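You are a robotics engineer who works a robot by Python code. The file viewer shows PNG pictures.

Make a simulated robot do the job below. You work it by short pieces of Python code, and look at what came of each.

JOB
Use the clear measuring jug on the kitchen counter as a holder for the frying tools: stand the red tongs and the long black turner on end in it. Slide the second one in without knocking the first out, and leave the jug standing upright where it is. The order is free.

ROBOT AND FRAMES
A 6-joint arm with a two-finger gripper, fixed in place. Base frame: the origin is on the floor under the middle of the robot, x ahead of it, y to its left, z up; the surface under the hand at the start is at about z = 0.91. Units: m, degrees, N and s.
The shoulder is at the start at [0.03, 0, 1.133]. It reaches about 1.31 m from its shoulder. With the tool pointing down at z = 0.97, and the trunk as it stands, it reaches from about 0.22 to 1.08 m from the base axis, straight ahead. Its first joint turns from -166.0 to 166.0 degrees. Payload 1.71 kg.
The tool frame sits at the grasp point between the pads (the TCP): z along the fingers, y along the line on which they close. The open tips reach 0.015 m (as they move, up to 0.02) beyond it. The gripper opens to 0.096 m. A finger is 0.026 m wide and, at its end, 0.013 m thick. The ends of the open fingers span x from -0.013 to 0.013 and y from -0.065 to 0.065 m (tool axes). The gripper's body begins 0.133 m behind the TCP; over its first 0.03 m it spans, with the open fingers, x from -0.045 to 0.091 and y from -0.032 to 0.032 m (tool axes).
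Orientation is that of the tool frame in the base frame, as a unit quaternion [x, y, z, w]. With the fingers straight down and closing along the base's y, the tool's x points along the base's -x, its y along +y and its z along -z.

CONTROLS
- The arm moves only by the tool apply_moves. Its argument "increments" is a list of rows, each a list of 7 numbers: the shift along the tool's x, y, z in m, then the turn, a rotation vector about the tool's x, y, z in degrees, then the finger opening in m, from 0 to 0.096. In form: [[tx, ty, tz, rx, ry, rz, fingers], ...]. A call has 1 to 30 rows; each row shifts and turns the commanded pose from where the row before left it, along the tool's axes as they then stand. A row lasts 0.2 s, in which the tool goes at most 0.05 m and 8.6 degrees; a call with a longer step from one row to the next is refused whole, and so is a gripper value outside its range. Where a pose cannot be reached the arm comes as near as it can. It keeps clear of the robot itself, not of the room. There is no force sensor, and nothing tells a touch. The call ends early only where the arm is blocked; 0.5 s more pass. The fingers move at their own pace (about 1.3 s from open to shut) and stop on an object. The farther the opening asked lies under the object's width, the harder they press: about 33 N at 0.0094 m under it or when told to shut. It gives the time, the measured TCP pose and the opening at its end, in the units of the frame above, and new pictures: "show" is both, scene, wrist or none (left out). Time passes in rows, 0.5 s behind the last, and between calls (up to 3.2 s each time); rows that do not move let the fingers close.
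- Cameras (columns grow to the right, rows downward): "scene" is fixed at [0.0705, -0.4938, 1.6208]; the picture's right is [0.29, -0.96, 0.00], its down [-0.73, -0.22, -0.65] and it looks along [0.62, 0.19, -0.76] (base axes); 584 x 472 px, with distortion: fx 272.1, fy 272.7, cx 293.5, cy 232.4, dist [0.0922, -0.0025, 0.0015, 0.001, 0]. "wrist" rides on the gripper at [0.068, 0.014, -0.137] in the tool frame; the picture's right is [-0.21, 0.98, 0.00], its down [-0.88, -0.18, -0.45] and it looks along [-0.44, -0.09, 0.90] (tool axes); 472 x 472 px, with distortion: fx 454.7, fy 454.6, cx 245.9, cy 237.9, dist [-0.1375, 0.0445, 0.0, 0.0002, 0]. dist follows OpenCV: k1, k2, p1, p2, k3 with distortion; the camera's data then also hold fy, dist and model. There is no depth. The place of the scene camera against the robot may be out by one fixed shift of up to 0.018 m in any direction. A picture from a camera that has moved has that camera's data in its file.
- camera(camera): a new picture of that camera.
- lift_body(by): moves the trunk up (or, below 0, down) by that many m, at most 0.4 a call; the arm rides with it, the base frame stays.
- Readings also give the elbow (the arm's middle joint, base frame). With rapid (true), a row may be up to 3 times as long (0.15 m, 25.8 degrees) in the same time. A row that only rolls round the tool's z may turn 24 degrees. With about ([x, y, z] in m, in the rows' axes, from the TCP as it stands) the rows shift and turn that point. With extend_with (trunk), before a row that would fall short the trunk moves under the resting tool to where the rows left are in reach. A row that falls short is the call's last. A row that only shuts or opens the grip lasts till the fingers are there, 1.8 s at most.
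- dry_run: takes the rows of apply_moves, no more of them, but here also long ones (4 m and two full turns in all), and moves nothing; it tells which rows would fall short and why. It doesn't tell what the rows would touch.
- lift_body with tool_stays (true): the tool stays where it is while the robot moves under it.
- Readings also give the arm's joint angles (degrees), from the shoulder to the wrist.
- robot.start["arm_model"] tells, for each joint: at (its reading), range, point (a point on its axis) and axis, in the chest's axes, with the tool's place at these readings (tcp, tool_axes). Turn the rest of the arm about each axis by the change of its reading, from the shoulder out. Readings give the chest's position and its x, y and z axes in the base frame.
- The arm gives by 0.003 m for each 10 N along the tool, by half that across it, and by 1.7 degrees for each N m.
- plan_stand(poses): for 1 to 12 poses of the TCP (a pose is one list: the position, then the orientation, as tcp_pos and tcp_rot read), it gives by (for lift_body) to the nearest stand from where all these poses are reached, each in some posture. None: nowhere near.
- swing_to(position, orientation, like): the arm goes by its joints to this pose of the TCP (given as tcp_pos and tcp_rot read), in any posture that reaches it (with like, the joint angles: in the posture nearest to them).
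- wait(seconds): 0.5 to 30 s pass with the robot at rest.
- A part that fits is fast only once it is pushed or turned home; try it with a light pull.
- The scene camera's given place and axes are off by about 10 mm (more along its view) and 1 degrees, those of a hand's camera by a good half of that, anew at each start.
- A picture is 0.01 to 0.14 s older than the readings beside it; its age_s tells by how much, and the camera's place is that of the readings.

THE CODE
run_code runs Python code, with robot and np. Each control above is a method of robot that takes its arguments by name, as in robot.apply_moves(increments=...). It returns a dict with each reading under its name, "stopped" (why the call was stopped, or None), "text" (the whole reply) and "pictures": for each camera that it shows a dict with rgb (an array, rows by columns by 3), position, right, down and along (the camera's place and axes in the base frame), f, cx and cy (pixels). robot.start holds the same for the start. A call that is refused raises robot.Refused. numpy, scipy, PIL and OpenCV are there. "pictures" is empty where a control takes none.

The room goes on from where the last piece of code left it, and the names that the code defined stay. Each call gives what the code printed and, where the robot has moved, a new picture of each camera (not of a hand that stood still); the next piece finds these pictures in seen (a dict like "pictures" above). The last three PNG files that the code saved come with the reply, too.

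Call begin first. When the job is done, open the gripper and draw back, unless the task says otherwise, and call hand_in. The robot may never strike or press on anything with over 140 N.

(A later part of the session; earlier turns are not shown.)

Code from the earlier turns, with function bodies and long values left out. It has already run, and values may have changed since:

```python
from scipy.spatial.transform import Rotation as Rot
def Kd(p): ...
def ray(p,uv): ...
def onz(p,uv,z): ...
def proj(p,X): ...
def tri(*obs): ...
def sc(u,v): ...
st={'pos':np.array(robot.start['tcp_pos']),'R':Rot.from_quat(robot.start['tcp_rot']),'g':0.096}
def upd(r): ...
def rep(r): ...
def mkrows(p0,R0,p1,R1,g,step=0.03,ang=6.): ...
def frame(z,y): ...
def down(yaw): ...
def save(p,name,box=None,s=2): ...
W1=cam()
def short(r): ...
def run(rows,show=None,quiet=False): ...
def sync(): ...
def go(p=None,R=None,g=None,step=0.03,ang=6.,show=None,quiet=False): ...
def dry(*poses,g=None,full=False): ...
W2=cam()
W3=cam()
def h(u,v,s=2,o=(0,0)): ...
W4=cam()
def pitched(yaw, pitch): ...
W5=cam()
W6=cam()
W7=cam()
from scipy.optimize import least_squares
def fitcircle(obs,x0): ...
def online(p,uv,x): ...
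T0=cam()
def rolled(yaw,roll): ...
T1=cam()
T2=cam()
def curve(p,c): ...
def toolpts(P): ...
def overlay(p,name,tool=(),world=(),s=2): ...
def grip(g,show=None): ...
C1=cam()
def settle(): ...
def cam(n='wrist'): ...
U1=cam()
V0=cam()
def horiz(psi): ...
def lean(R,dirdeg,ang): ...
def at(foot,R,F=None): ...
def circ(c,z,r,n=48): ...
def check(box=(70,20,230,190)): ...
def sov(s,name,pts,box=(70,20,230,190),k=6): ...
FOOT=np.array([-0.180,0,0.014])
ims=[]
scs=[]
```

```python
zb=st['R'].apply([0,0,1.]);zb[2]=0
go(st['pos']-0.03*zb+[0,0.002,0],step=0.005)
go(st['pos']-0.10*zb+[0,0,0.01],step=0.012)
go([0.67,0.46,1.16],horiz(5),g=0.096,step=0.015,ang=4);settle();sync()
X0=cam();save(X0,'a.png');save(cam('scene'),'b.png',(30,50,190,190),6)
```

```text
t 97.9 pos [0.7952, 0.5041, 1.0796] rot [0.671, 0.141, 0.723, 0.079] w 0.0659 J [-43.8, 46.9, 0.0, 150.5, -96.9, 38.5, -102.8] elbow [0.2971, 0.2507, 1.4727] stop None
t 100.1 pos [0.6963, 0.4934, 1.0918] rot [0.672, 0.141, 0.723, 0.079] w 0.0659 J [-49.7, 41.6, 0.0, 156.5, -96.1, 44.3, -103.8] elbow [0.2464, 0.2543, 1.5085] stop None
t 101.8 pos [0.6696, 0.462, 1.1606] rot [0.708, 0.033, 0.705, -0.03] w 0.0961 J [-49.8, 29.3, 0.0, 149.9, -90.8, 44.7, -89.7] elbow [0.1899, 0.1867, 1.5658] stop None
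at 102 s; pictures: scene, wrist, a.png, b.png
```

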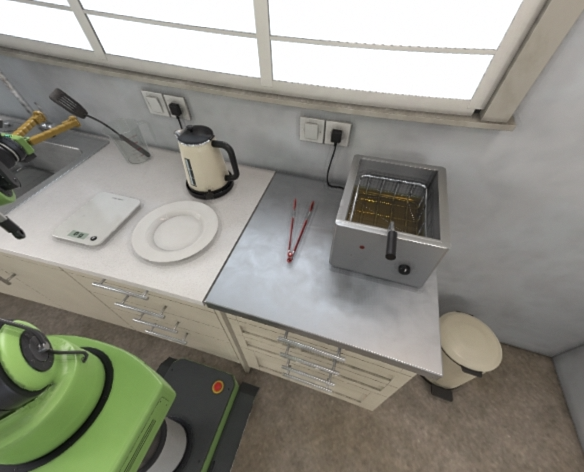

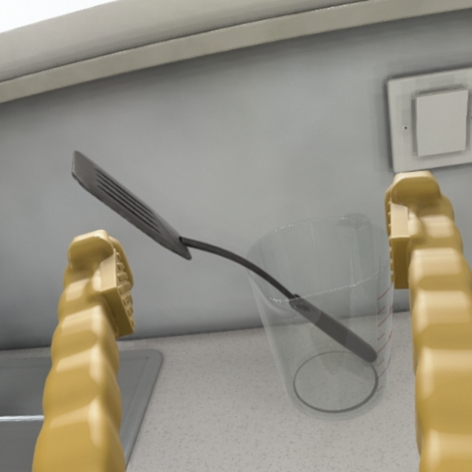

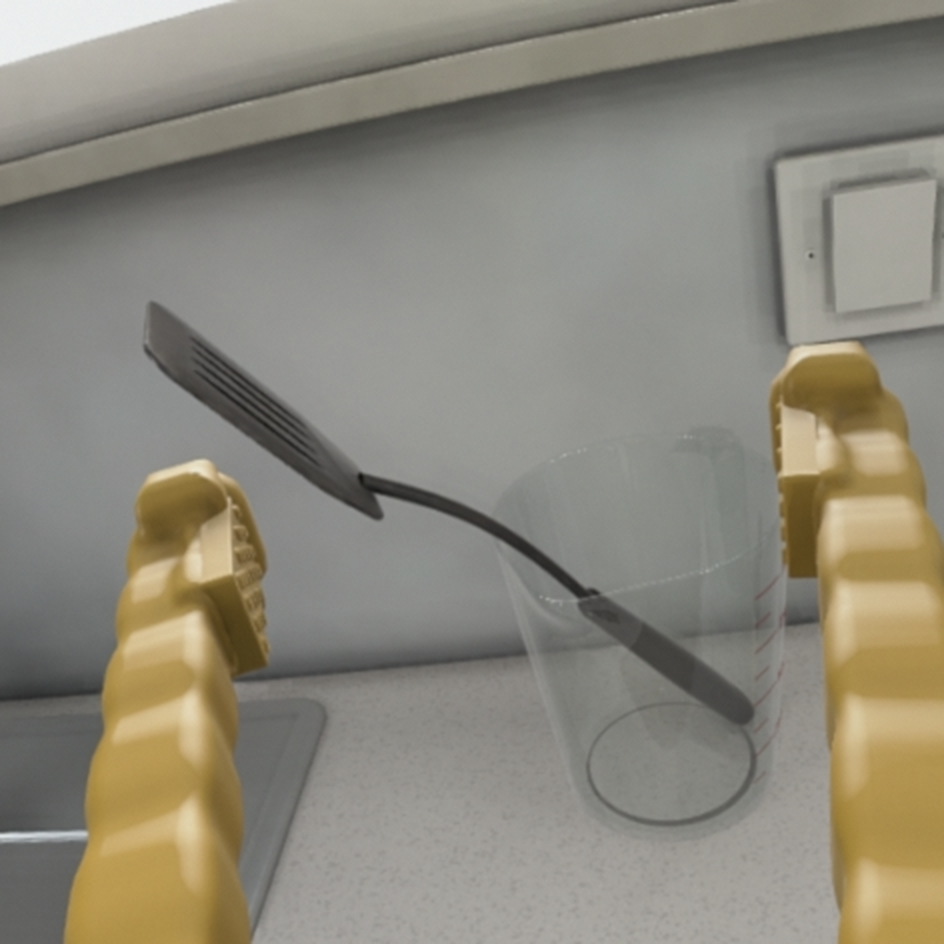

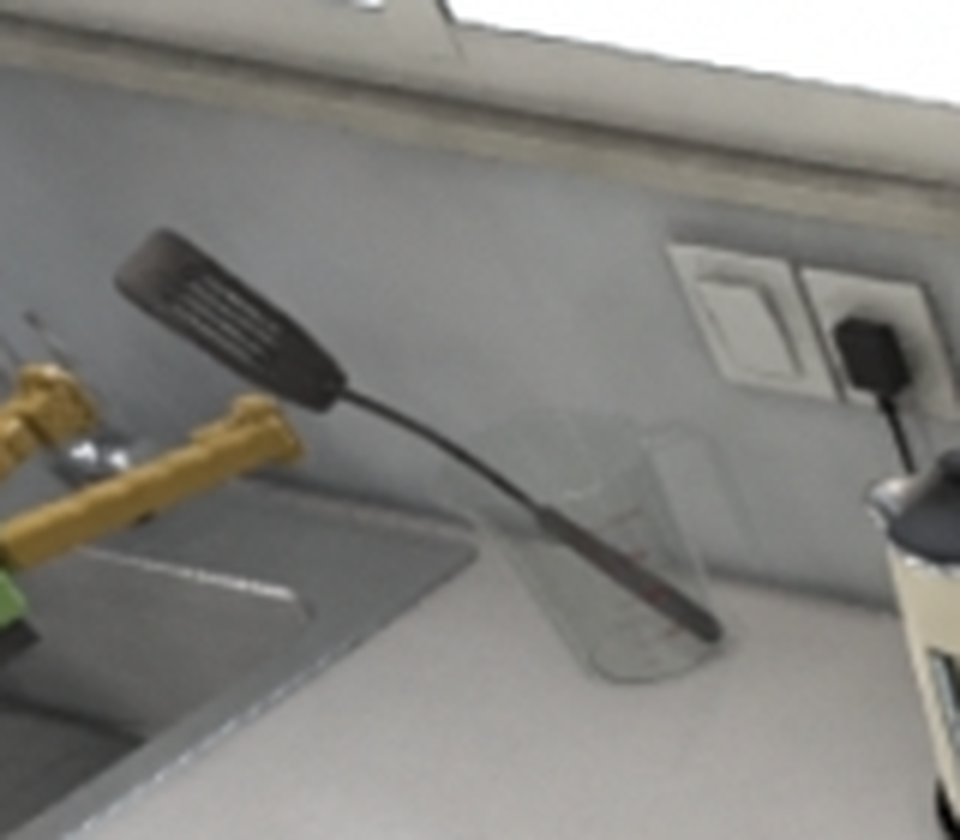

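```python
def hp(psi,pitch): # camera above, fingers pitched below level
    return lean(horiz(psi),psi,pitch)
go([0.70,0.47,1.25],hp(5,25),step=0.02,ang=4);settle();sync()
X1=cam();save(X1,'a.png')
go([0.72,0.40,1.25],hp(35,25),step=0.02,ang=4);settle();sync()
X2=cam();save(X2,'b.png')
```

```text
t 104.1 pos [0.701, 0.467, 1.2472] rot [0.842, 0.035, 0.537, -0.025] w 0.0961 J [-46.6, 15.2, 0.0, 123.4, -56.0, 46.9, -114.5] elbow [0.1187, 0.0949, 1.6178] stop None
  err [ 0.001  -0.003  -0.0028] 0.27760032151057484
SHORT time_s: 107.0
tcp_pos: [0.7151, 0.4146, 1.2484]
tcp_rot: [0.816, 0.209, 0.522, -0.134]
gripper_width: 0.0961
joint angles: [-33.2, 8.8, 0.0, 124.9, -9.8, 24.4, -169.6]
elbow: [0.0951, 0.0416, 1.6241]
out of reach, approached as far as the arm can: row 7 (row 7: joint 6 at its end (1 is at the shoulder); short by 0.005 m and 2.0 degrees)
joints allow a turn about the tool's z of: [340.0, 0.0]
trunk travel left (down, up): [-0.3, 0.09]
chest position: [0.0183, 0.0004, 1.1331]
chest axes: [[0.9999, 0.0, -0.0156], [0.0, 1.0, -0.0001], [0.0156, 0.0001, 0.9999]]
t 107.0 pos [0.7151, 0.4146, 1.2484] rot [0.816, 0.209, 0.522, -0.134] w 0.0961 J [-33.2, 8.8, 0.0, 124.9, -9.8, 24.4, -169.6] elbow [0.0951, 0.0416, 1.6241] stop None
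  err [-0.0049  0.0146 -0.0016] 6.253633548239732
Traceback (most recent call last):
  File "code29", line 6, in <module>
    go([0.72,0.40,1.25],hp(35,25),step=0.02,ang=4);settle();sync()
    ~~^^^^^^^^^^^^^^^^^^^^^^^^^^^^^^^^^^^^^^^^^^^^
  File "code5", line 19, in go
    sync(); raise RuntimeError('short')
            ^^^^^^^^^^^^^^^^^^^^^^^^^^^
RuntimeError: short
at 107 s; pictures: scene, wrist, a.png
```

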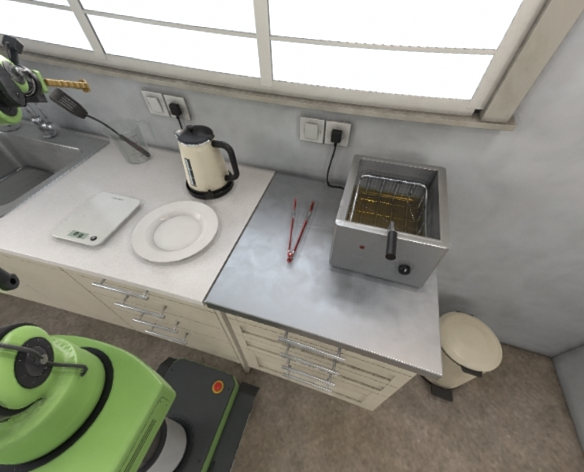

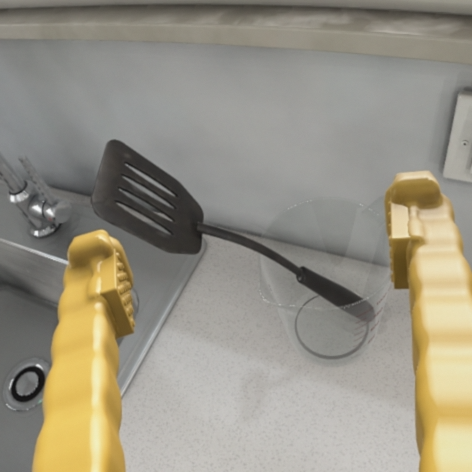

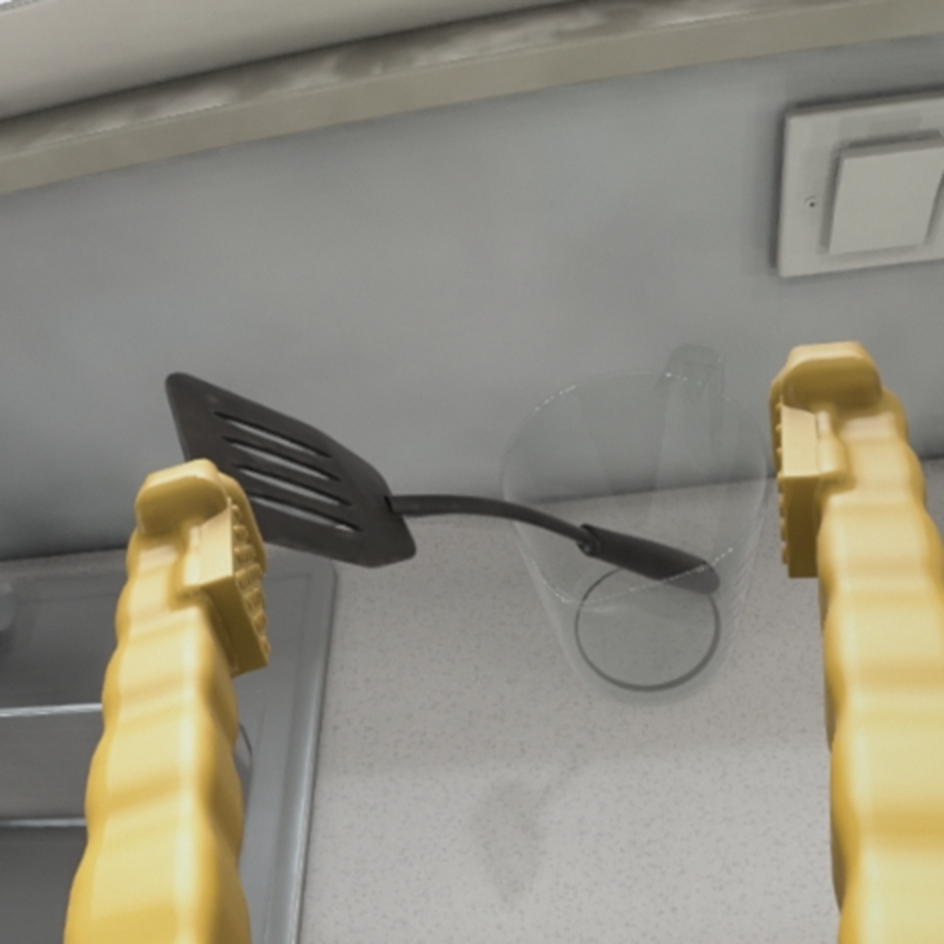

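```python
settle();sync();X2=cam();save(X2,'b.png')
ft=tri((X0,h(746,714)),(X1,h(709,582)),(X2,(368,314)));print('foot',ft)
hs2=tri((X0,h(587,598)),(X1,h(588,538)),(X2,(302,274)));print('hs',hs2)
nk2=tri((X0,h(362,480)),(X1,h(390,505)),(X2,(199,227)));print('neck',nk2)
tp=tri((X0,h(152,303)),(X1,h(172,376)),(X2,(110,141)));print('far corner',tp)
tp2=tri((X0,h(146,347)),(X2,(92,205)));print('near corner',tp2)
for a in (nk2[0],(tp[0]+tp2[0])/2,hs2[0]):
    v=a-ft[0];print(np.linalg.norm(v),np.degrees(np.arccos(v[2]/np.linalg.norm(v))),np.degrees(np.arctan2(v[1],v[0])))
print(fitcircle([(X0,[(588,770),(755,760),(672,823),(672,704)]),(X1,[(576,627),(718,627),(645,689)]),(X2,[(592,650),(660,714),(720,690)])],[0.86,0.44,0.91,0.035]))
print(fitcircle([(X0,[(497,510),(560,455),(650,435),(700,571),(650,585)]),(X1,[(502,470),(560,392),(650,371),(765,480),(700,568)]),(X2,[(520,470),(600,405),(720,605)])],[0.86,0.44,1.06,0.055]))
```

```text
foot (array([0.8721, 0.4066, 0.918 ]), [0.0021, 0.0024, 0.0023])
hs (array([0.8457, 0.4666, 1.0137]), [0.0013, 0.0019, 0.002])
neck (array([0.8149, 0.5357, 1.0969]), [0.0011, 0.0025, 0.0016])
far corner (array([0.8219, 0.5933, 1.1727]), [0.0006, 0.0013, 0.0008])
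near corner (array([0.7634, 0.5668, 1.1727]), [0.0003, 0.0003])
0.2279692011094141 38.296523710671686 113.89761490057865
0.31830270260083043 36.839071824335306 114.61668626026608
0.1160603639306105 34.42893424475652 113.76104088491338
(array([0.8532, 0.4439, 0.9116, 0.0392]), array([-0.0007,  0.0008, -0.001 , -0.0001,  0.0015, -0.0009,  0.0024,
       -0.0012, -0.0011,  0.0003]))
(array([0.8495, 0.4435, 1.0555, 0.0579]), array([-0.0028,  0.0008,  0.0012,  0.0005,  0.0013, -0.0003, -0.0004,
       -0.0007, -0.0021, -0.    ,  0.0007,  0.0014,  0.0006]))
at 108 s; pictures: scene, wrist, b.png
```

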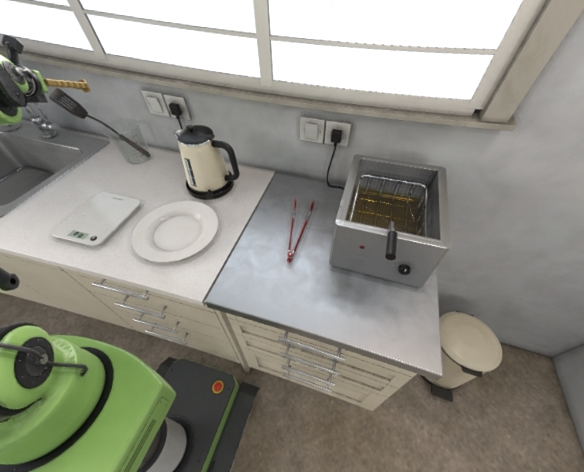

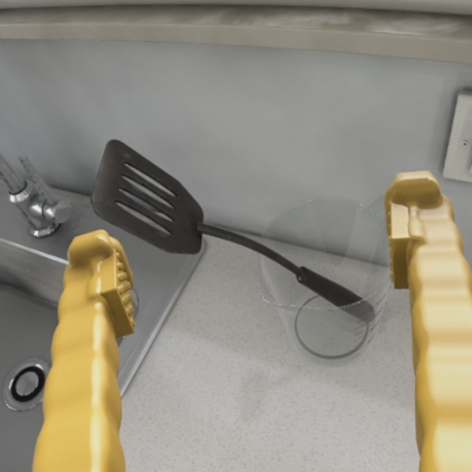

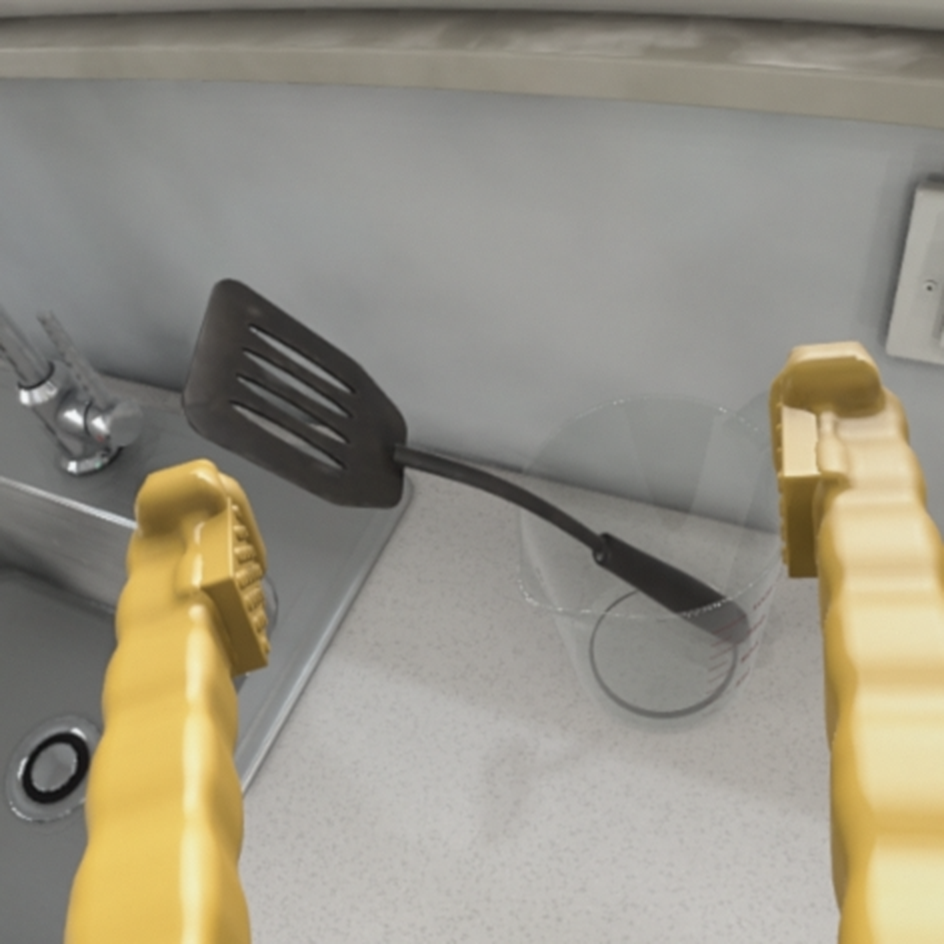

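```python
JC=np.array([0.853,0.4437]);JUG=circ(JC,1.057,0.0578)+circ(JC,0.913,0.0392)
go([0.69,0.42,1.30],hp(10,35),step=0.02,ang=4)
go([0.67,0.38,1.30],down(180),step=0.02,ang=5)
go([0.66,0.10,1.30],down(90))
go([0.66,-0.15,1.28],down(0))
go([0.68,-0.28,1.22],down(-90))
go([0.70,-0.32,1.20],down(-175))
settle();sync()
go([0.70,-0.32,1.06],down(-175));settle();sync()
Y0=cam();save(Y0,'a.png')
```

```text
t 109.2 pos [0.6906, 0.4197, 1.3018] rot [0.884, 0.078, 0.46, -0.037] w 0.0961 J [-41.6, 6.2, 0.0, 112.3, -38.0, 45.5, -132.6] elbow [0.0687, 0.0339, 1.6272] stop None
t 112.1 pos [0.6701, 0.38, 1.3003] rot [1.0, 0.0, -0.002, 0.0] w 0.0961 J [-31.7, 19.4, 0.0, 95.0, -0.4, 89.5, -148.5] elbow [0.1722, 0.089, 1.6043] stop None
t 115.8 pos [0.6639, 0.1003, 1.3025] rot [-0.706, 0.708, 0.001, 0.001] w 0.0961 J [-9.3, 6.9, 0.0, 97.9, 0.0, 89.1, -80.6] elbow [0.0894, 0.0087, 1.6291] stop None
  err [0.0039 0.0003 0.0025] 0.22921742682828763
t 119.3 pos [0.6607, -0.1498, 1.2849] rot [-0.002, 1.0, 0.001, 0.0] w 0.0961 J [14.0, 8.2, 0.0, 100.0, 0.3, 89.2, -14.2] elbow [0.0976, -0.0198, 1.6254] stop None
  err [0.0007 0.0002 0.0049] 0.25623408857393887
t 122.8 pos [0.6812, -0.2807, 1.2243] rot [0.706, 0.708, -0.004, 0.001] w 0.0961 J [23.8, 16.8, 0.0, 105.6, -0.1, 89.2, 66.1] elbow [0.1632, -0.0568, 1.6102] stop None
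  err [ 0.0012 -0.0007  0.0043] 0.49956530125907267
t 126.4 pos [0.7001, -0.3191, 1.2046] rot [0.999, 0.042, -0.001, 0.0] w 0.0961 J [26.2, 21.2, 0.0, 106.4, 0.3, 89.4, 149.0] elbow [0.1931, -0.0822, 1.5998] stop None
  err [0.0001 0.0009 0.0046] 0.21776840140922774
t 128.8 pos [0.7013, -0.3217, 1.0615] rot [0.999, 0.047, -0.002, 0.0] w 0.0961 J [26.2, 28.4, 0.0, 122.6, 0.2, 89.4, 148.5] elbow [0.2442, -0.1079, 1.5728] stop None
at 129 s; pictures: scene, wrist, a.png
```

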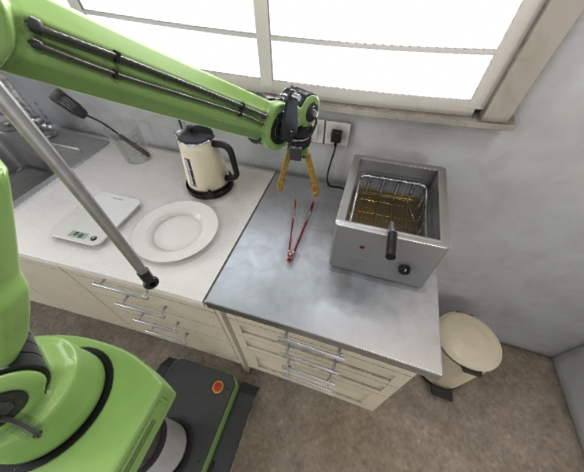

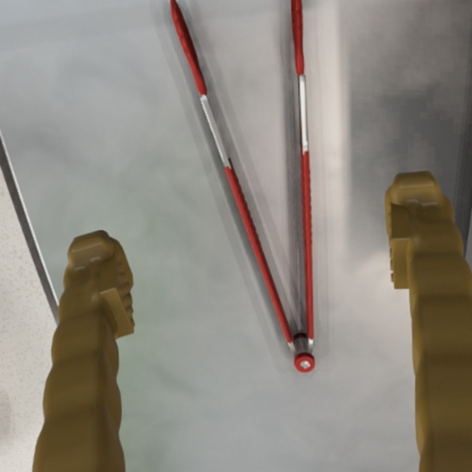

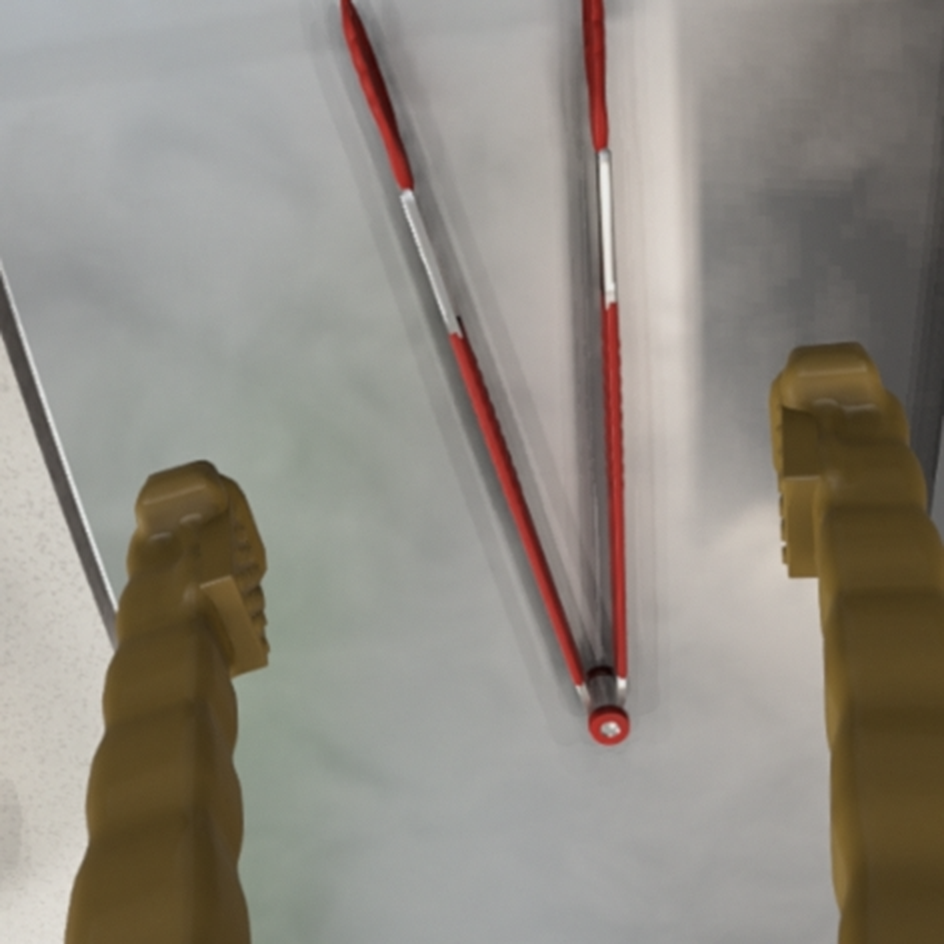

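```python
pv=onz(Y0,h(610,729),0.941);print('pivot',pv)
rB=onz(Y0,h(456,335),0.934);rA=onz(Y0,h(611,303),0.934);print(rA,rB,(rA+rB)/2,np.linalg.norm(rA-rB))
sB=onz(Y0,h(406,192),0.932);sA=onz(Y0,h(602,151),0.932);print(sA,sB,(sA+sB)/2,np.linalg.norm(sA-sB))
v=(sA+sB)/2-pv;print(np.degrees(np.arctan2(v[1],v[0])))
print(tri((Y0,h(610,729)),(W3,h(275,232)),(T1,h(157,326))))
```

```text
pivot [ 0.5339 -0.3455  0.941 ]
[ 0.6936 -0.3552  0.934 ] [ 0.6888 -0.308   0.934 ] [ 0.6912 -0.3316  0.934 ] 0.047485870548515705
[ 0.7376 -0.3557  0.932 ] [ 0.7325 -0.2991  0.932 ] [ 0.7351 -0.3274  0.932 ] 0.0568667853397242
5.12402067448909
(array([ 0.5378, -0.3438,  0.9426]), [0.0023, 0.0008, 0.0017])
at 129 s; pictures: none, as the robot has not moved
```

```python
TG=np.array([0.7152,-0.3282]);RT=down(-174.8)
go([*TG,0.99],RT,g=0.09,step=0.015);settle();sync()
go([*TG,0.965],RT,step=0.008);settle();sync()
Y1=cam();overlay(Y1,'a.png',tool=[(0,0,0.033)],world=[pv,rA,rB,sA,sB])
```

```text
t 130.8 pos [0.7139, -0.3286, 0.9926] rot [0.999, 0.046, 0.001, -0.001] w 0.09 J [26.3, 34.5, 0.0, 128.9, 0.5, 89.1, 148.3] elbow [0.2863, -0.1264, 1.5439] stop None
t 132.5 pos [0.718, -0.3282, 0.9641] rot [0.999, 0.044, 0.001, 0.002] w 0.09 J [26.2, 36.7, 0.0, 131.5, 0.3, 89.0, 148.8] elbow [0.2974, -0.1321, 1.5317] stop None
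at 133 s; pictures: scene, wrist, a.png
```

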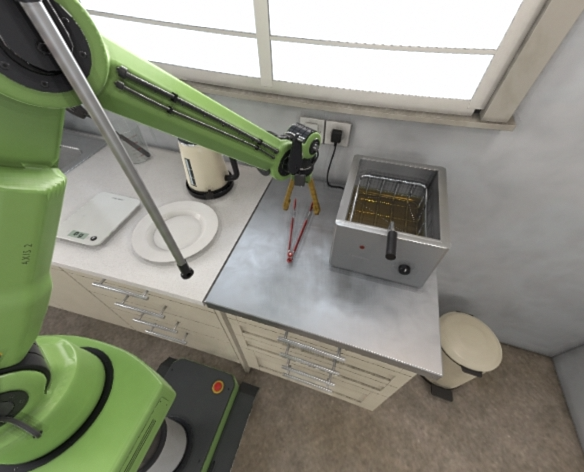

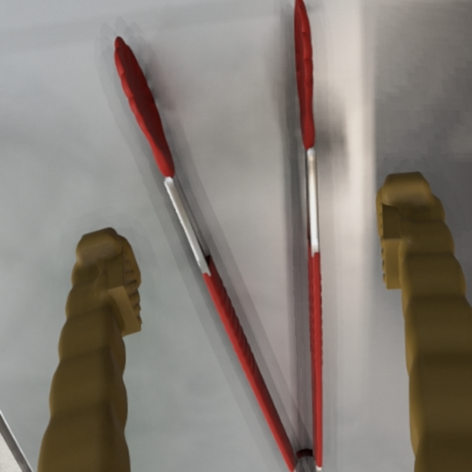

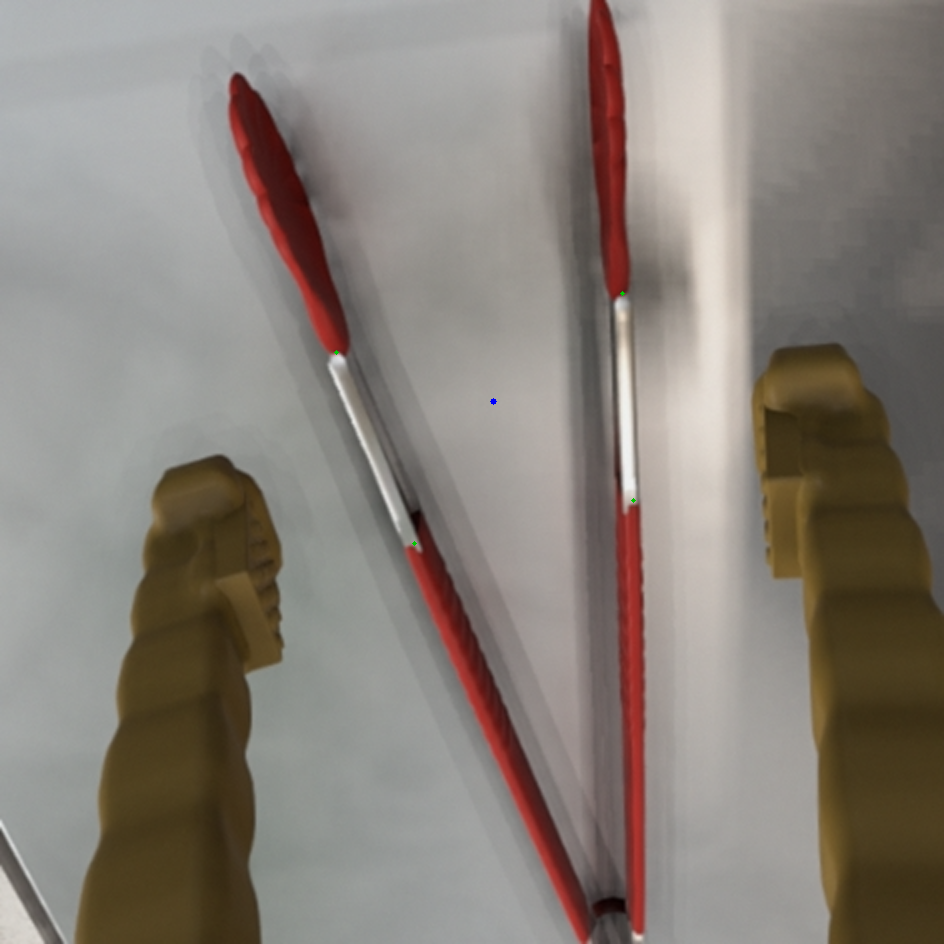

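```python
go([*TG,0.9325],RT,step=0.007);rep(settle())
```

```text
t 134.5 pos [0.7143, -0.3295, 0.9334] rot [0.999, 0.044, 0.001, 0.002] w 0.09 J [26.3, 39.0, 0.0, 134.7, 0.3, 89.0, 148.6] elbow [0.3108, -0.141, 1.5229] stop None
t 135.0 pos [0.7142, -0.3295, 0.9336] rot [0.999, 0.044, 0.001, 0.002] w 0.09 J [26.3, 39.0, 0.0, 134.7, 0.3, 89.0, 148.6] elbow [0.3108, -0.141, 1.5229] stop None
at 135 s; pictures: scene, wrist
```

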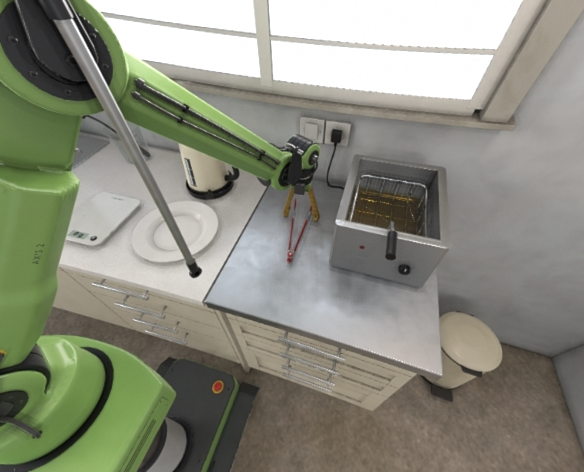

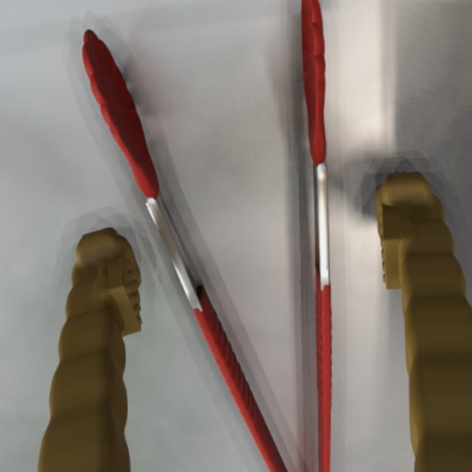

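```python
ims=[]
for g in (0.05,0.03,0.0):
    grip(g);ims.append(cam()['rgb'])
rep(settle())
tp0,tR0=st['mpos'].copy(),st['mR']
save(np.hstack(ims),'a.png',None,1.2)
```

```text
t 136.7 pos [0.7141, -0.3296, 0.9333] rot [0.999, 0.044, 0.001, 0.002] w 0.051 J [26.3, 39.1, 0.0, 134.7, 0.3, 89.0, 148.6] elbow [0.3103, -0.141, 1.5219] stop None
t 137.6 pos [0.7142, -0.3298, 0.9332] rot [0.999, 0.043, -0.001, 0.003] w 0.0296 J [26.3, 39.1, 0.0, 134.7, 0.2, 89.1, 148.6] elbow [0.3135, -0.1382, 1.5202] stop None
t 139.0 pos [0.7149, -0.33, 0.9333] rot [0.999, 0.043, 0.0, 0.003] w 0.0098 J [26.3, 39.2, 0.0, 134.8, 0.3, 89.1, 148.7] elbow [0.3117, -0.1392, 1.5189] stop None
t 139.5 pos [0.7149, -0.33, 0.9333] rot [0.999, 0.043, 0.0, 0.003] w 0.0098 J [26.3, 39.2, 0.0, 134.8, 0.3, 89.1, 148.7] elbow [0.3117, -0.1392, 1.5189] stop None
at 140 s; pictures: scene, wrist, a.png
```

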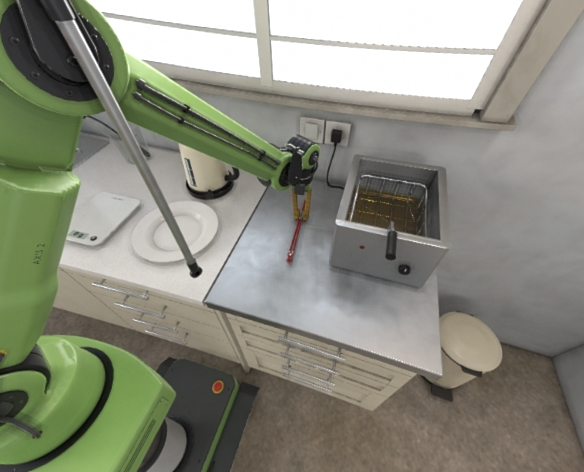

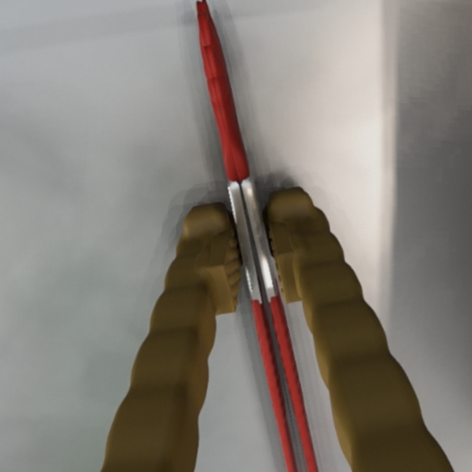

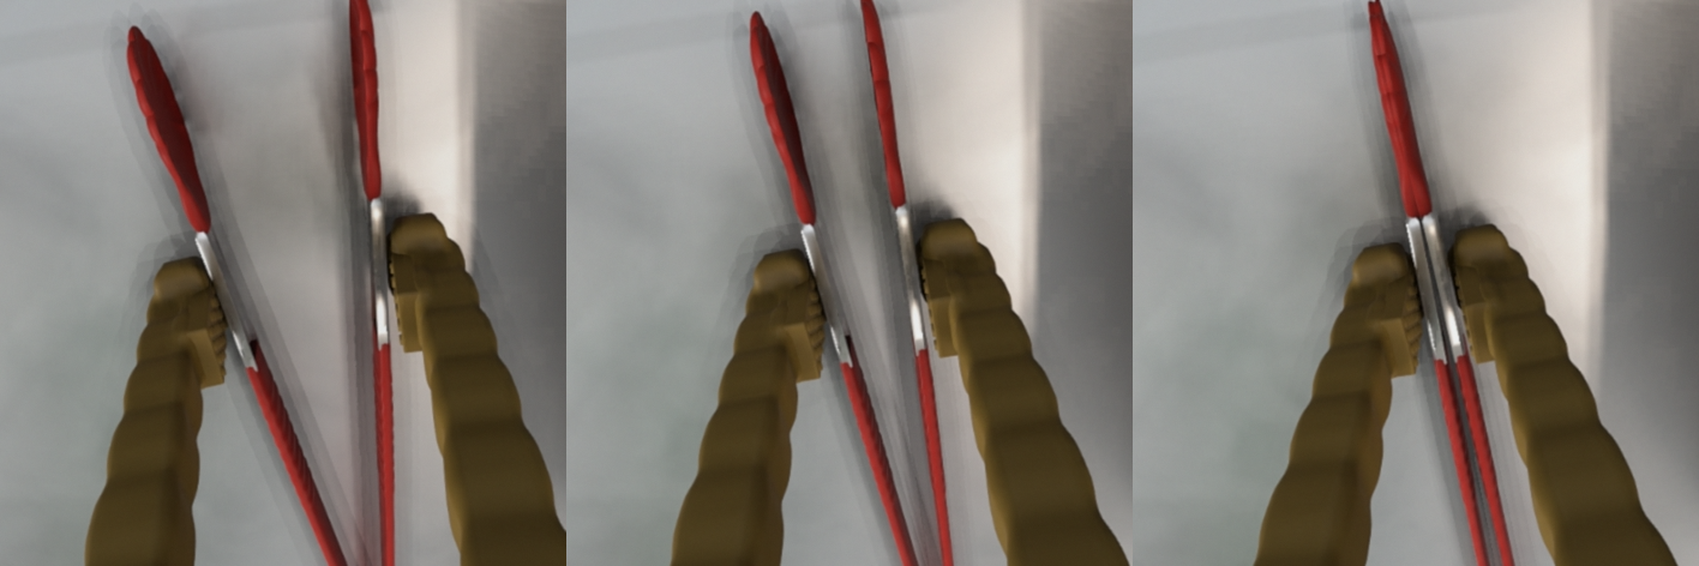

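```python
sync();K0=cam()
go(st['pos']+[0,0,0.03],step=0.006)
K1=cam()
go(st['pos']+[0,0,0.07],step=0.015);settle()
K2=cam()
save(np.hstack([K0['rgb'],K1['rgb'],K2['rgb']]),'a.png',None,1.2)
save(cam('scene'),'b.png',(240,130,360,280),6)
```

```text
t 141.1 pos [0.7151, -0.3292, 0.9622] rot [0.999, 0.043, 0.0, 0.003] w 0.0098 J [26.2, 36.7, 0.0, 131.8, 0.3, 89.1, 148.8] elbow [0.2967, -0.1317, 1.5337] stop None
t 142.7 pos [0.7154, -0.3312, 1.0314] rot [0.999, 0.044, 0.001, 0.001] w 0.0098 J [26.4, 31.8, 0.0, 124.7, 0.3, 89.1, 148.6] elbow [0.2669, -0.1177, 1.556] stop None
at 143 s; pictures: scene, wrist, a.png, b.png
```

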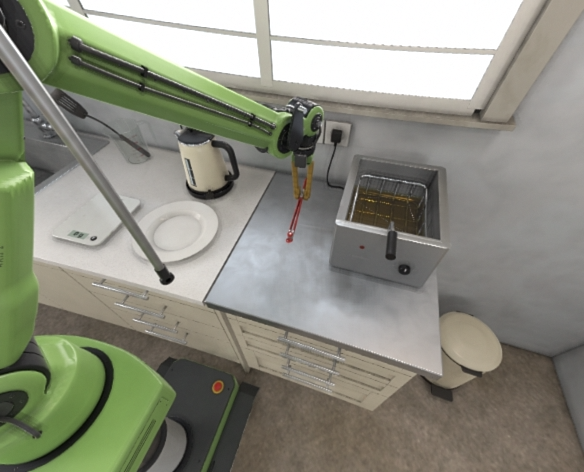

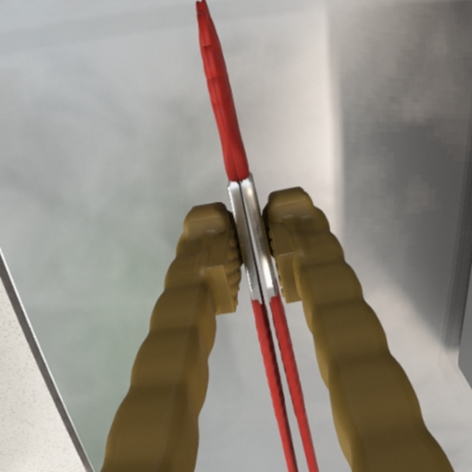

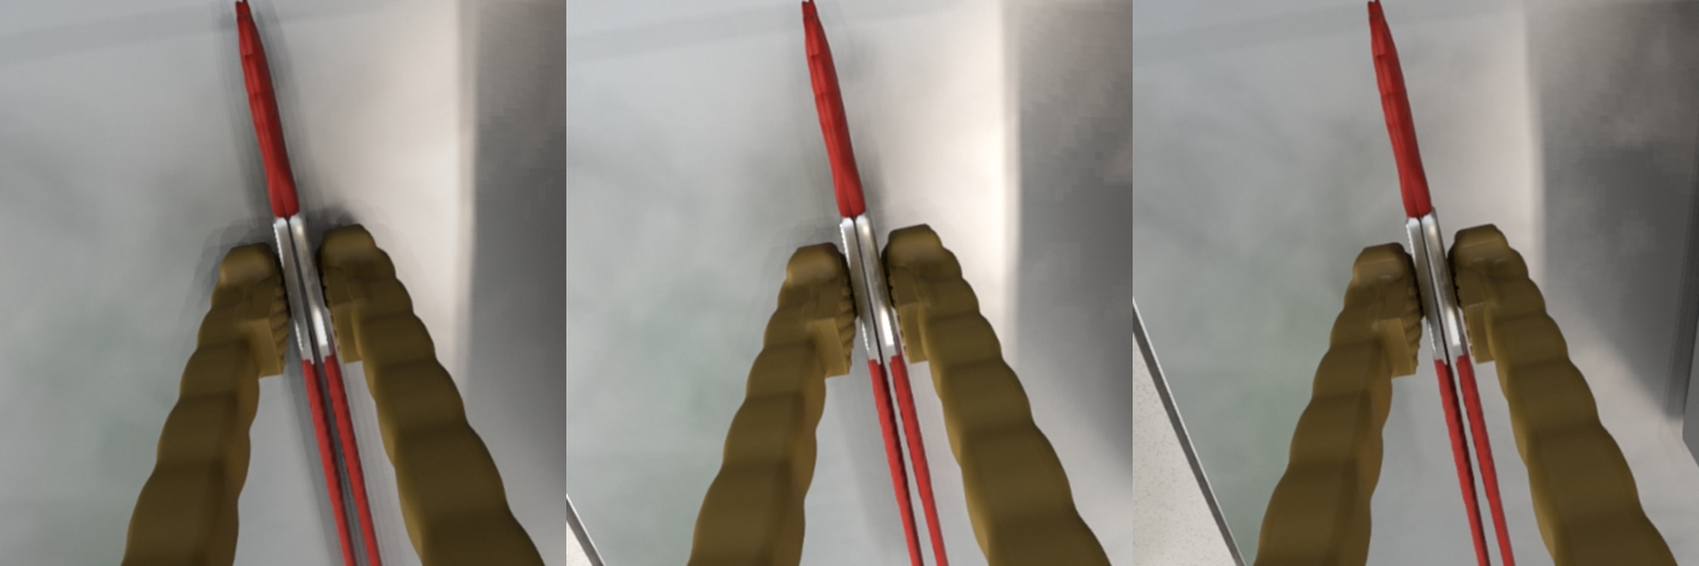

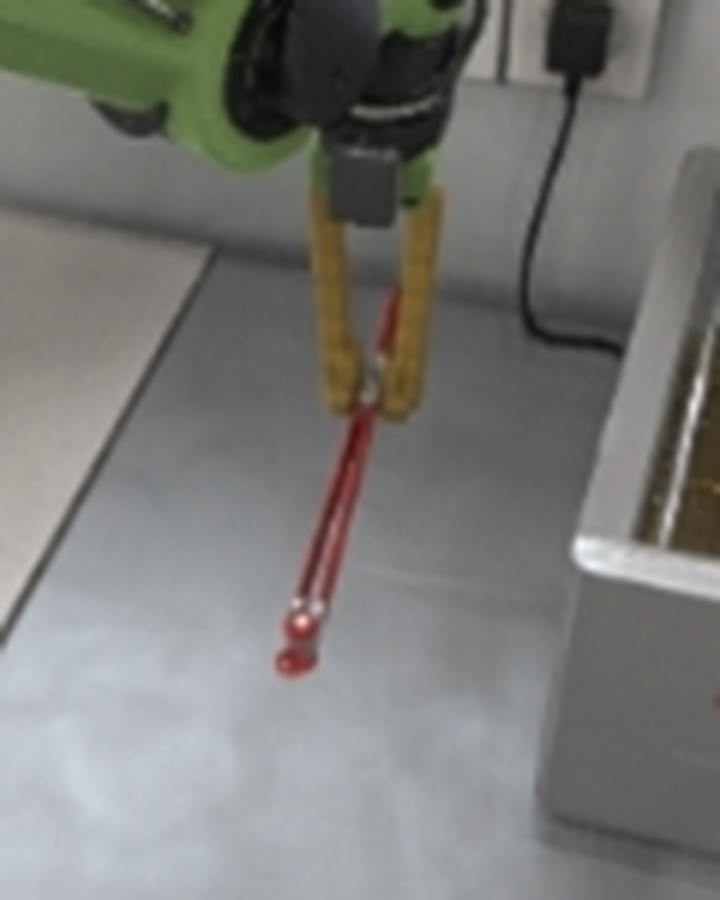

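```python
def corr(p,c):
    R=np.array([p['right'],p['down'],p['along']]).T
    R2=R@Rot.from_rotvec(np.radians(c[3:6])).as_matrix()
    q=dict(p);q['position']=np.array(p['position'])+R@c[:3];q['right'],q['down'],q['along']=R2.T;return q
FE=dict(
 pivot=[(W1,h(63,224)),(W2,h(318,61)),(W3,h(275,232)),(T1,h(157,326)),(Y0,h(610,729)),(U1,h(93,374)),(V0,h(43,595))],
 screw=[(W4,h(390,856)),(W5,h(311,815)),(W6,h(297,621)),(W7,h(341,496)),(X0,h(811,255)),(X1,h(812,202)),(X2,h(930,287))],
 hole=[(W1,h(377,525)),(W2,h(590,511)),(W3,h(607,716)),(T0,h(596,776)),(T1,h(629,795)),(T2,h(616,773)),(C1,h(592,821))],
 neck=[(W1,h(338,151)),(W2,h(678,47)),(W3,h(722,204)),(T0,h(458,128)),(T1,h(535,203)),(T2,h(484,169)),(C1,h(436,104))],
 neck2=[(X0,h(362,480)),(X1,h(390,505)),(X2,h(397,452))],
 hs2=[(X0,h(587,598)),(X1,h(588,538)),(X2,h(604,548))],
 foot=[(X0,h(741,711)),(X1,h(705,580)),(X2,h(735,625))])
BASE=[(W4,[(498,498),(625,498),(562,441),(562,554)]),(W5,[(481,447),(628,447),(555,518)]),(W6,[(376,152),(531,146),(455,90),(452,210)]),(W7,[(460,118),(600,105),(535,58),(525,170)]),(X0,[(588,770),(755,760),(672,823),(672,704)]),(X1,[(576,627),(718,627),(645,689)]),(X2,[(592,650),(662,715),(735,660)])]
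RIM=[(W4,[(465,630),(699,625),(580,726),(650,705),(505,560)]),(W5,[(419,530),(718,525),(570,673),(660,640),(460,632),(445,452)]),(W6,[(345,390),(625,362),(470,457),(550,440),(400,317)]),(W7,[(452,330),(550,386),(610,376),(500,378),(530,238),(490,260)]),(X0,[(560,455),(650,435),(700,571),(650,585)]),(X1,[(502,470),(560,392),(650,371),(765,480),(700,568)]),(X2,[(600,405),(720,605)])]
def resid(x):
    c=x[:6];out=[]
    for k,o in FE.items():
        oo=[(corr(p,c),uv) for p,uv in o];X,_=tri(*oo)
        for p,uv in oo:
            o_,r=ray(p,uv);out+=list(np.cross(r,X-o_)/0.001)
    for obs,z,r in ((BASE,x[8],x[9]),(RIM,x[10],x[11])):
        for p,uvs in obs:
            q=corr(p,c)
            out+=[(np.linalg.norm(onz(q,h(*uv),z)[:2]-x[6:8])-r)/0.0015 for uv in uvs]
    out+=list(c[:3]/0.005)+list(c[3:]/0.6)
    return np.array(out)
sol=least_squares(resid,[0,0,0,0,0,0,0.854,0.4437,0.913,0.039,1.057,0.0578],x_scale=[.001]*3+[.1]*3+[.001]*6)
print(sol.x,np.sqrt(np.mean(sol.fun**2)),np.sqrt(np.mean(resid(np.r_[np.zeros(6),sol.x[6:]])**2)))
CC=sol.x[:6];JC=sol.x[6:8]
PT={}
for k,o in FE.items(): 
    PT[k],e=tri(*[(corr(p,CC),uv) for p,uv in o]);print(k,PT[k],e)
nn=np.array([np.cos(np.radians(204)),np.sin(np.radians(204))]);aa=np.array([np.cos(np.radians(114)),np.sin(np.radians(114))])
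for k in('foot','hs2','neck2'): print(k,'n',(PT[k][:2]-JC)@nn,'a',(PT[k][:2]-JC)@aa)
```

```text
[-0.0032 -0.0047 -0.0023 -0.2551  0.3226 -0.2198  0.8547  0.4432  0.9131
  0.0395  1.0561  0.0584] 0.670554095175846 1.583358051674722
pivot [ 0.5354 -0.3451  0.9396] [0.0013, 0.0003, 0.0007, 0.0006, 0.0004, 0.0004, 0.0006]
screw [0.9381 0.3516 1.1208] [0.0004, 0.0006, 0.0003, 0.0006, 0.001, 0.0016, 0.0007]
hole [ 0.7536 -0.2199  0.9247] [0.0005, 0.0009, 0.0013, 0.0008, 0.0004, 0.0013, 0.0006]
neck [ 0.5295 -0.1924  0.9147] [0.0011, 0.0012, 0.0013, 0.0011, 0.0008, 0.0011, 0.0006]
neck2 [0.8163 0.537  1.1002] [0.0008, 0.0022, 0.0014]
hs2 [0.8471 0.4669 1.0164] [0.001, 0.0017, 0.0015]
foot [0.8756 0.4076 0.9199] [0.0021, 0.0026, 0.0024]
foot n -0.004681893135531877 a -0.041041887783572054
hs2 n -0.0027710597292130374 a 0.024750449910473767
neck2 n -0.0031204991445912527 a 0.10124713441780629
at 143 s; pictures: none, as the robot has not moved
```

```python
TF=np.array([-0.2026,0,0.008]);ZF=0.914
def tongs_pts(half):  # half: half spread at the grip
    P=[]
    for t in np.linspace(0,2*np.pi,16,endpoint=False):
        P.append([-0.1946+0.008*np.cos(t),0.008*np.sin(t),0.008])
        for dz in(-0.015,0,0.015): P.append([-0.180+0.008*np.cos(t),0.008*np.sin(t),0.008+dz])
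    for x in np.linspace(-0.175,0.075,60):
        y=0.008+(half-0.008)*(x+0.18)/0.18
        for s_ in(-1,1):
            for dz in(-0.0105,0,0.0105): P.append([x,s_*y,0.008+dz])
    return np.array(P)
def finger_pts(half):
    return np.array([[x,s_*y,z] for x in(-0.014,0.014) for s_ in(-1,1) for y in(half,half+0.018) for z in np.linspace(-0.13,0.02,31)])
def segd(P,A,B):
    t=np.clip((P-A)@(B-A)/((B-A)@(B-A)),0,1);return np.linalg.norm(P-A-t[:,None]*(B-A),axis=1)
n3=np.r_[nn,0];arch=(PT['hs2']+PT['neck2'])/2+0.008*np.array([*(-aa*0.77),0.64])
def clear(p,R,half):
    out=[]
    for P in(tongs_pts(half),finger_pts(half)):
        P=p+R.apply(P)
        dt=min(min(segd(P,PT['foot']+k*n3,PT['hs2']+k*n3*0.3).min() for k in(-0.003,0.003))-0.008,segd(P,PT['hs2'],arch).min()-0.004,segd(P,arch,PT['neck2']).min()-0.004)
        r=np.linalg.norm(P[:,:2]-JC,axis=1);hh=P[:,2]-ZF;rw=0.0478+0.0088*np.clip(hh,0,0.142)/0.142
        dj=np.where(hh<=0.142,(rw-r) if len(out)==0 else (r-rw-0.002),np.hypot(np.maximum(abs(r-rw-0.001)-0.001,0),hh-0.142)).min()
        out+=[dt,dj]
    return np.round(np.array(out)*1000,1)
def pose_na(n,a,hgt,ldir,lang,psi=5):
    xy=JC+n*nn+a*aa;return at([*xy,ZF+hgt],lean(horiz(psi),ldir,lang),TF)
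way=[(0.022,-0.005,0.18,0,0),(0.026,-0.005,0.11,0,0),(0.030,-0.002,0.07,280,2),(0.030,0.004,0.04,285,5),(0.027,0.012,0.02,285,9),(0.022,0.02,0.008,278,13),(0.014,0.030,0.002,270,19)]
for i in range(len(way)):
    print(way[i],clear(*pose_na(*way[i]),0.006),clear(*pose_na(*way[i]),0.027))
for w_ in [(0.012,0.033,0.002,268,20),(0.012,0.033,0.002,274,21),(0.008,0.036,0.002,268,21),(0.008,0.036,0.002,272,23),(0.004,0.038,0.002,265,22)]:
    print(w_,clear(*pose_na(*w_),0.006),clear(*pose_na(*w_),0.027))
```

```text
(0.022, -0.005, 0.18, 0, 0) [ 65.1  50.3 197.1 226.6] [ 65.1  50.3 189.2 226.6]
(0.026, -0.005, 0.11, 0, 0) [ 28.3  12.5 137.5 156.6] [ 28.3  12.5 125.8 156.6]
(0.03, -0.002, 0.07, 280, 2) [ 12.7   6.2 110.9 115.7] [ 12.7   6.2  97.7 115.1]
(0.03, 0.004, 0.04, 285, 5) [ 7.9  4.5 91.4 83.9] [ 7.9  4.5 79.1 82.4]
(0.027, 0.012, 0.02, 285, 9) [ 9.8  5.6 79.3 60.5] [ 8.5  5.6 68.1 58.6]
(0.022, 0.02, 0.008, 278, 13) [ 7.9  5.1 74.1 44.2] [ 6.3  2.5 62.7 43. ]
(0.014, 0.03, 0.002, 270, 19) [ 6.1  3.5 75.5 31.1] [ 4.6 -3.8 63.5 30.6]
(0.012, 0.033, 0.002, 268, 20) [ 5.8  2.2 74.8 29.8] [ 4.5 -3.6 63.1 29.2]
(0.012, 0.033, 0.002, 274, 21) [ 3.4  3.1 77.2 28. ] [ 1.8 -2.7 65.4 27.6]
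(0.008, 0.036, 0.002, 268, 21) [ 2.8  1.9 73.6 28. ] [ 1.4 -2.1 62.2 27.3]
(0.008, 0.036, 0.002, 272, 23) [ 1.5  2.9 78.2 25.4] [ 0.2 -4.4 66.7 25.1]
(0.004, 0.038, 0.002, 265, 22) [ 1.2  1.8 72.8 26.5] [ 0.  -1.3 61.7 25.9]
at 143 s; pictures: none, as the robot has not moved
```

```python
way[-1]=(0.014,0.030,0.004,270,17)
FIN=(0.010,0.034,0.001,268,19.5)
sync()
path=[([0.69,-0.30,1.28],down(-174.8)),([0.67,-0.22,1.29],down(-90)),([0.65,-0.1,1.30],down(0)),([0.66,0.2,1.31],down(90)),([0.68,0.40,1.32],down(185)),([0.72,0.41,1.32],horiz(5))]
dry(*path,*[pose_na(*w_) for w_ in way],pose_na(*FIN))
for p,R in path[:5]: go(p,R,step=0.022,ang=5)
K3=cam()
go(*path[5],step=0.02,ang=4);settle();sync()
K4=cam()
save(np.hstack([K2['rgb'],K3['rgb'],K4['rgb']]),'a.png',None,1.2)
```

```text
every row is in reach
t 146.0 pos [0.6888, -0.2983, 1.2808] rot [0.999, 0.044, 0.001, 0.001] w 0.0098 J [25.2, 16.7, 0.0, 98.4, 0.3, 89.0, 149.8] elbow [0.1597, -0.0587, 1.6117] stop None
t 150.0 pos [0.6694, -0.2192, 1.2902] rot [0.707, 0.707, 0.001, -0.002] w 0.0098 J [19.7, 11.3, 0.0, 98.6, 0.4, 89.3, 70.3] elbow [0.1225, -0.0353, 1.6235] stop None
t 154.1 pos [0.6479, -0.1014, 1.3031] rot [-0.001, 1.0, 0.0, -0.001] w 0.0098 J [9.6, 5.3, 0.0, 98.2, 0.1, 89.3, -9.7] elbow [0.0768, -0.0073, 1.6304] stop None
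  err [-0.0021 -0.0014  0.0031] 0.16205682887045084
t 158.0 pos [0.6572, 0.2031, 1.3141] rot [-0.707, 0.707, 0.001, 0.001] w 0.0098 J [-18.6, 8.9, 0.0, 96.3, -0.2, 89.0, -71.4] elbow [0.1039, 0.0253, 1.6281] stop None
  err [-0.0028  0.0031  0.0041] 0.16208130496294995
t 162.4 pos [0.6798, 0.3996, 1.3211] rot [0.999, 0.042, -0.001, 0.0] w 0.0098 J [-32.5, 21.3, 0.0, 91.7, -0.3, 89.4, -152.3] elbow [0.1802, 0.1011, 1.599] stop None
t 168.1 pos [0.7174, 0.409, 1.322] rot [0.707, 0.031, 0.705, -0.035] w 0.0098 J [-42.9, 12.8, 0.0, 129.0, -91.2, 37.7, -88.8] elbow [0.1126, 0.0726, 1.6211] stop None
  err [-0.0026 -0.001   0.002 ] 0.5055672873883568
at 169 s; pictures: scene, wrist, a.png
```

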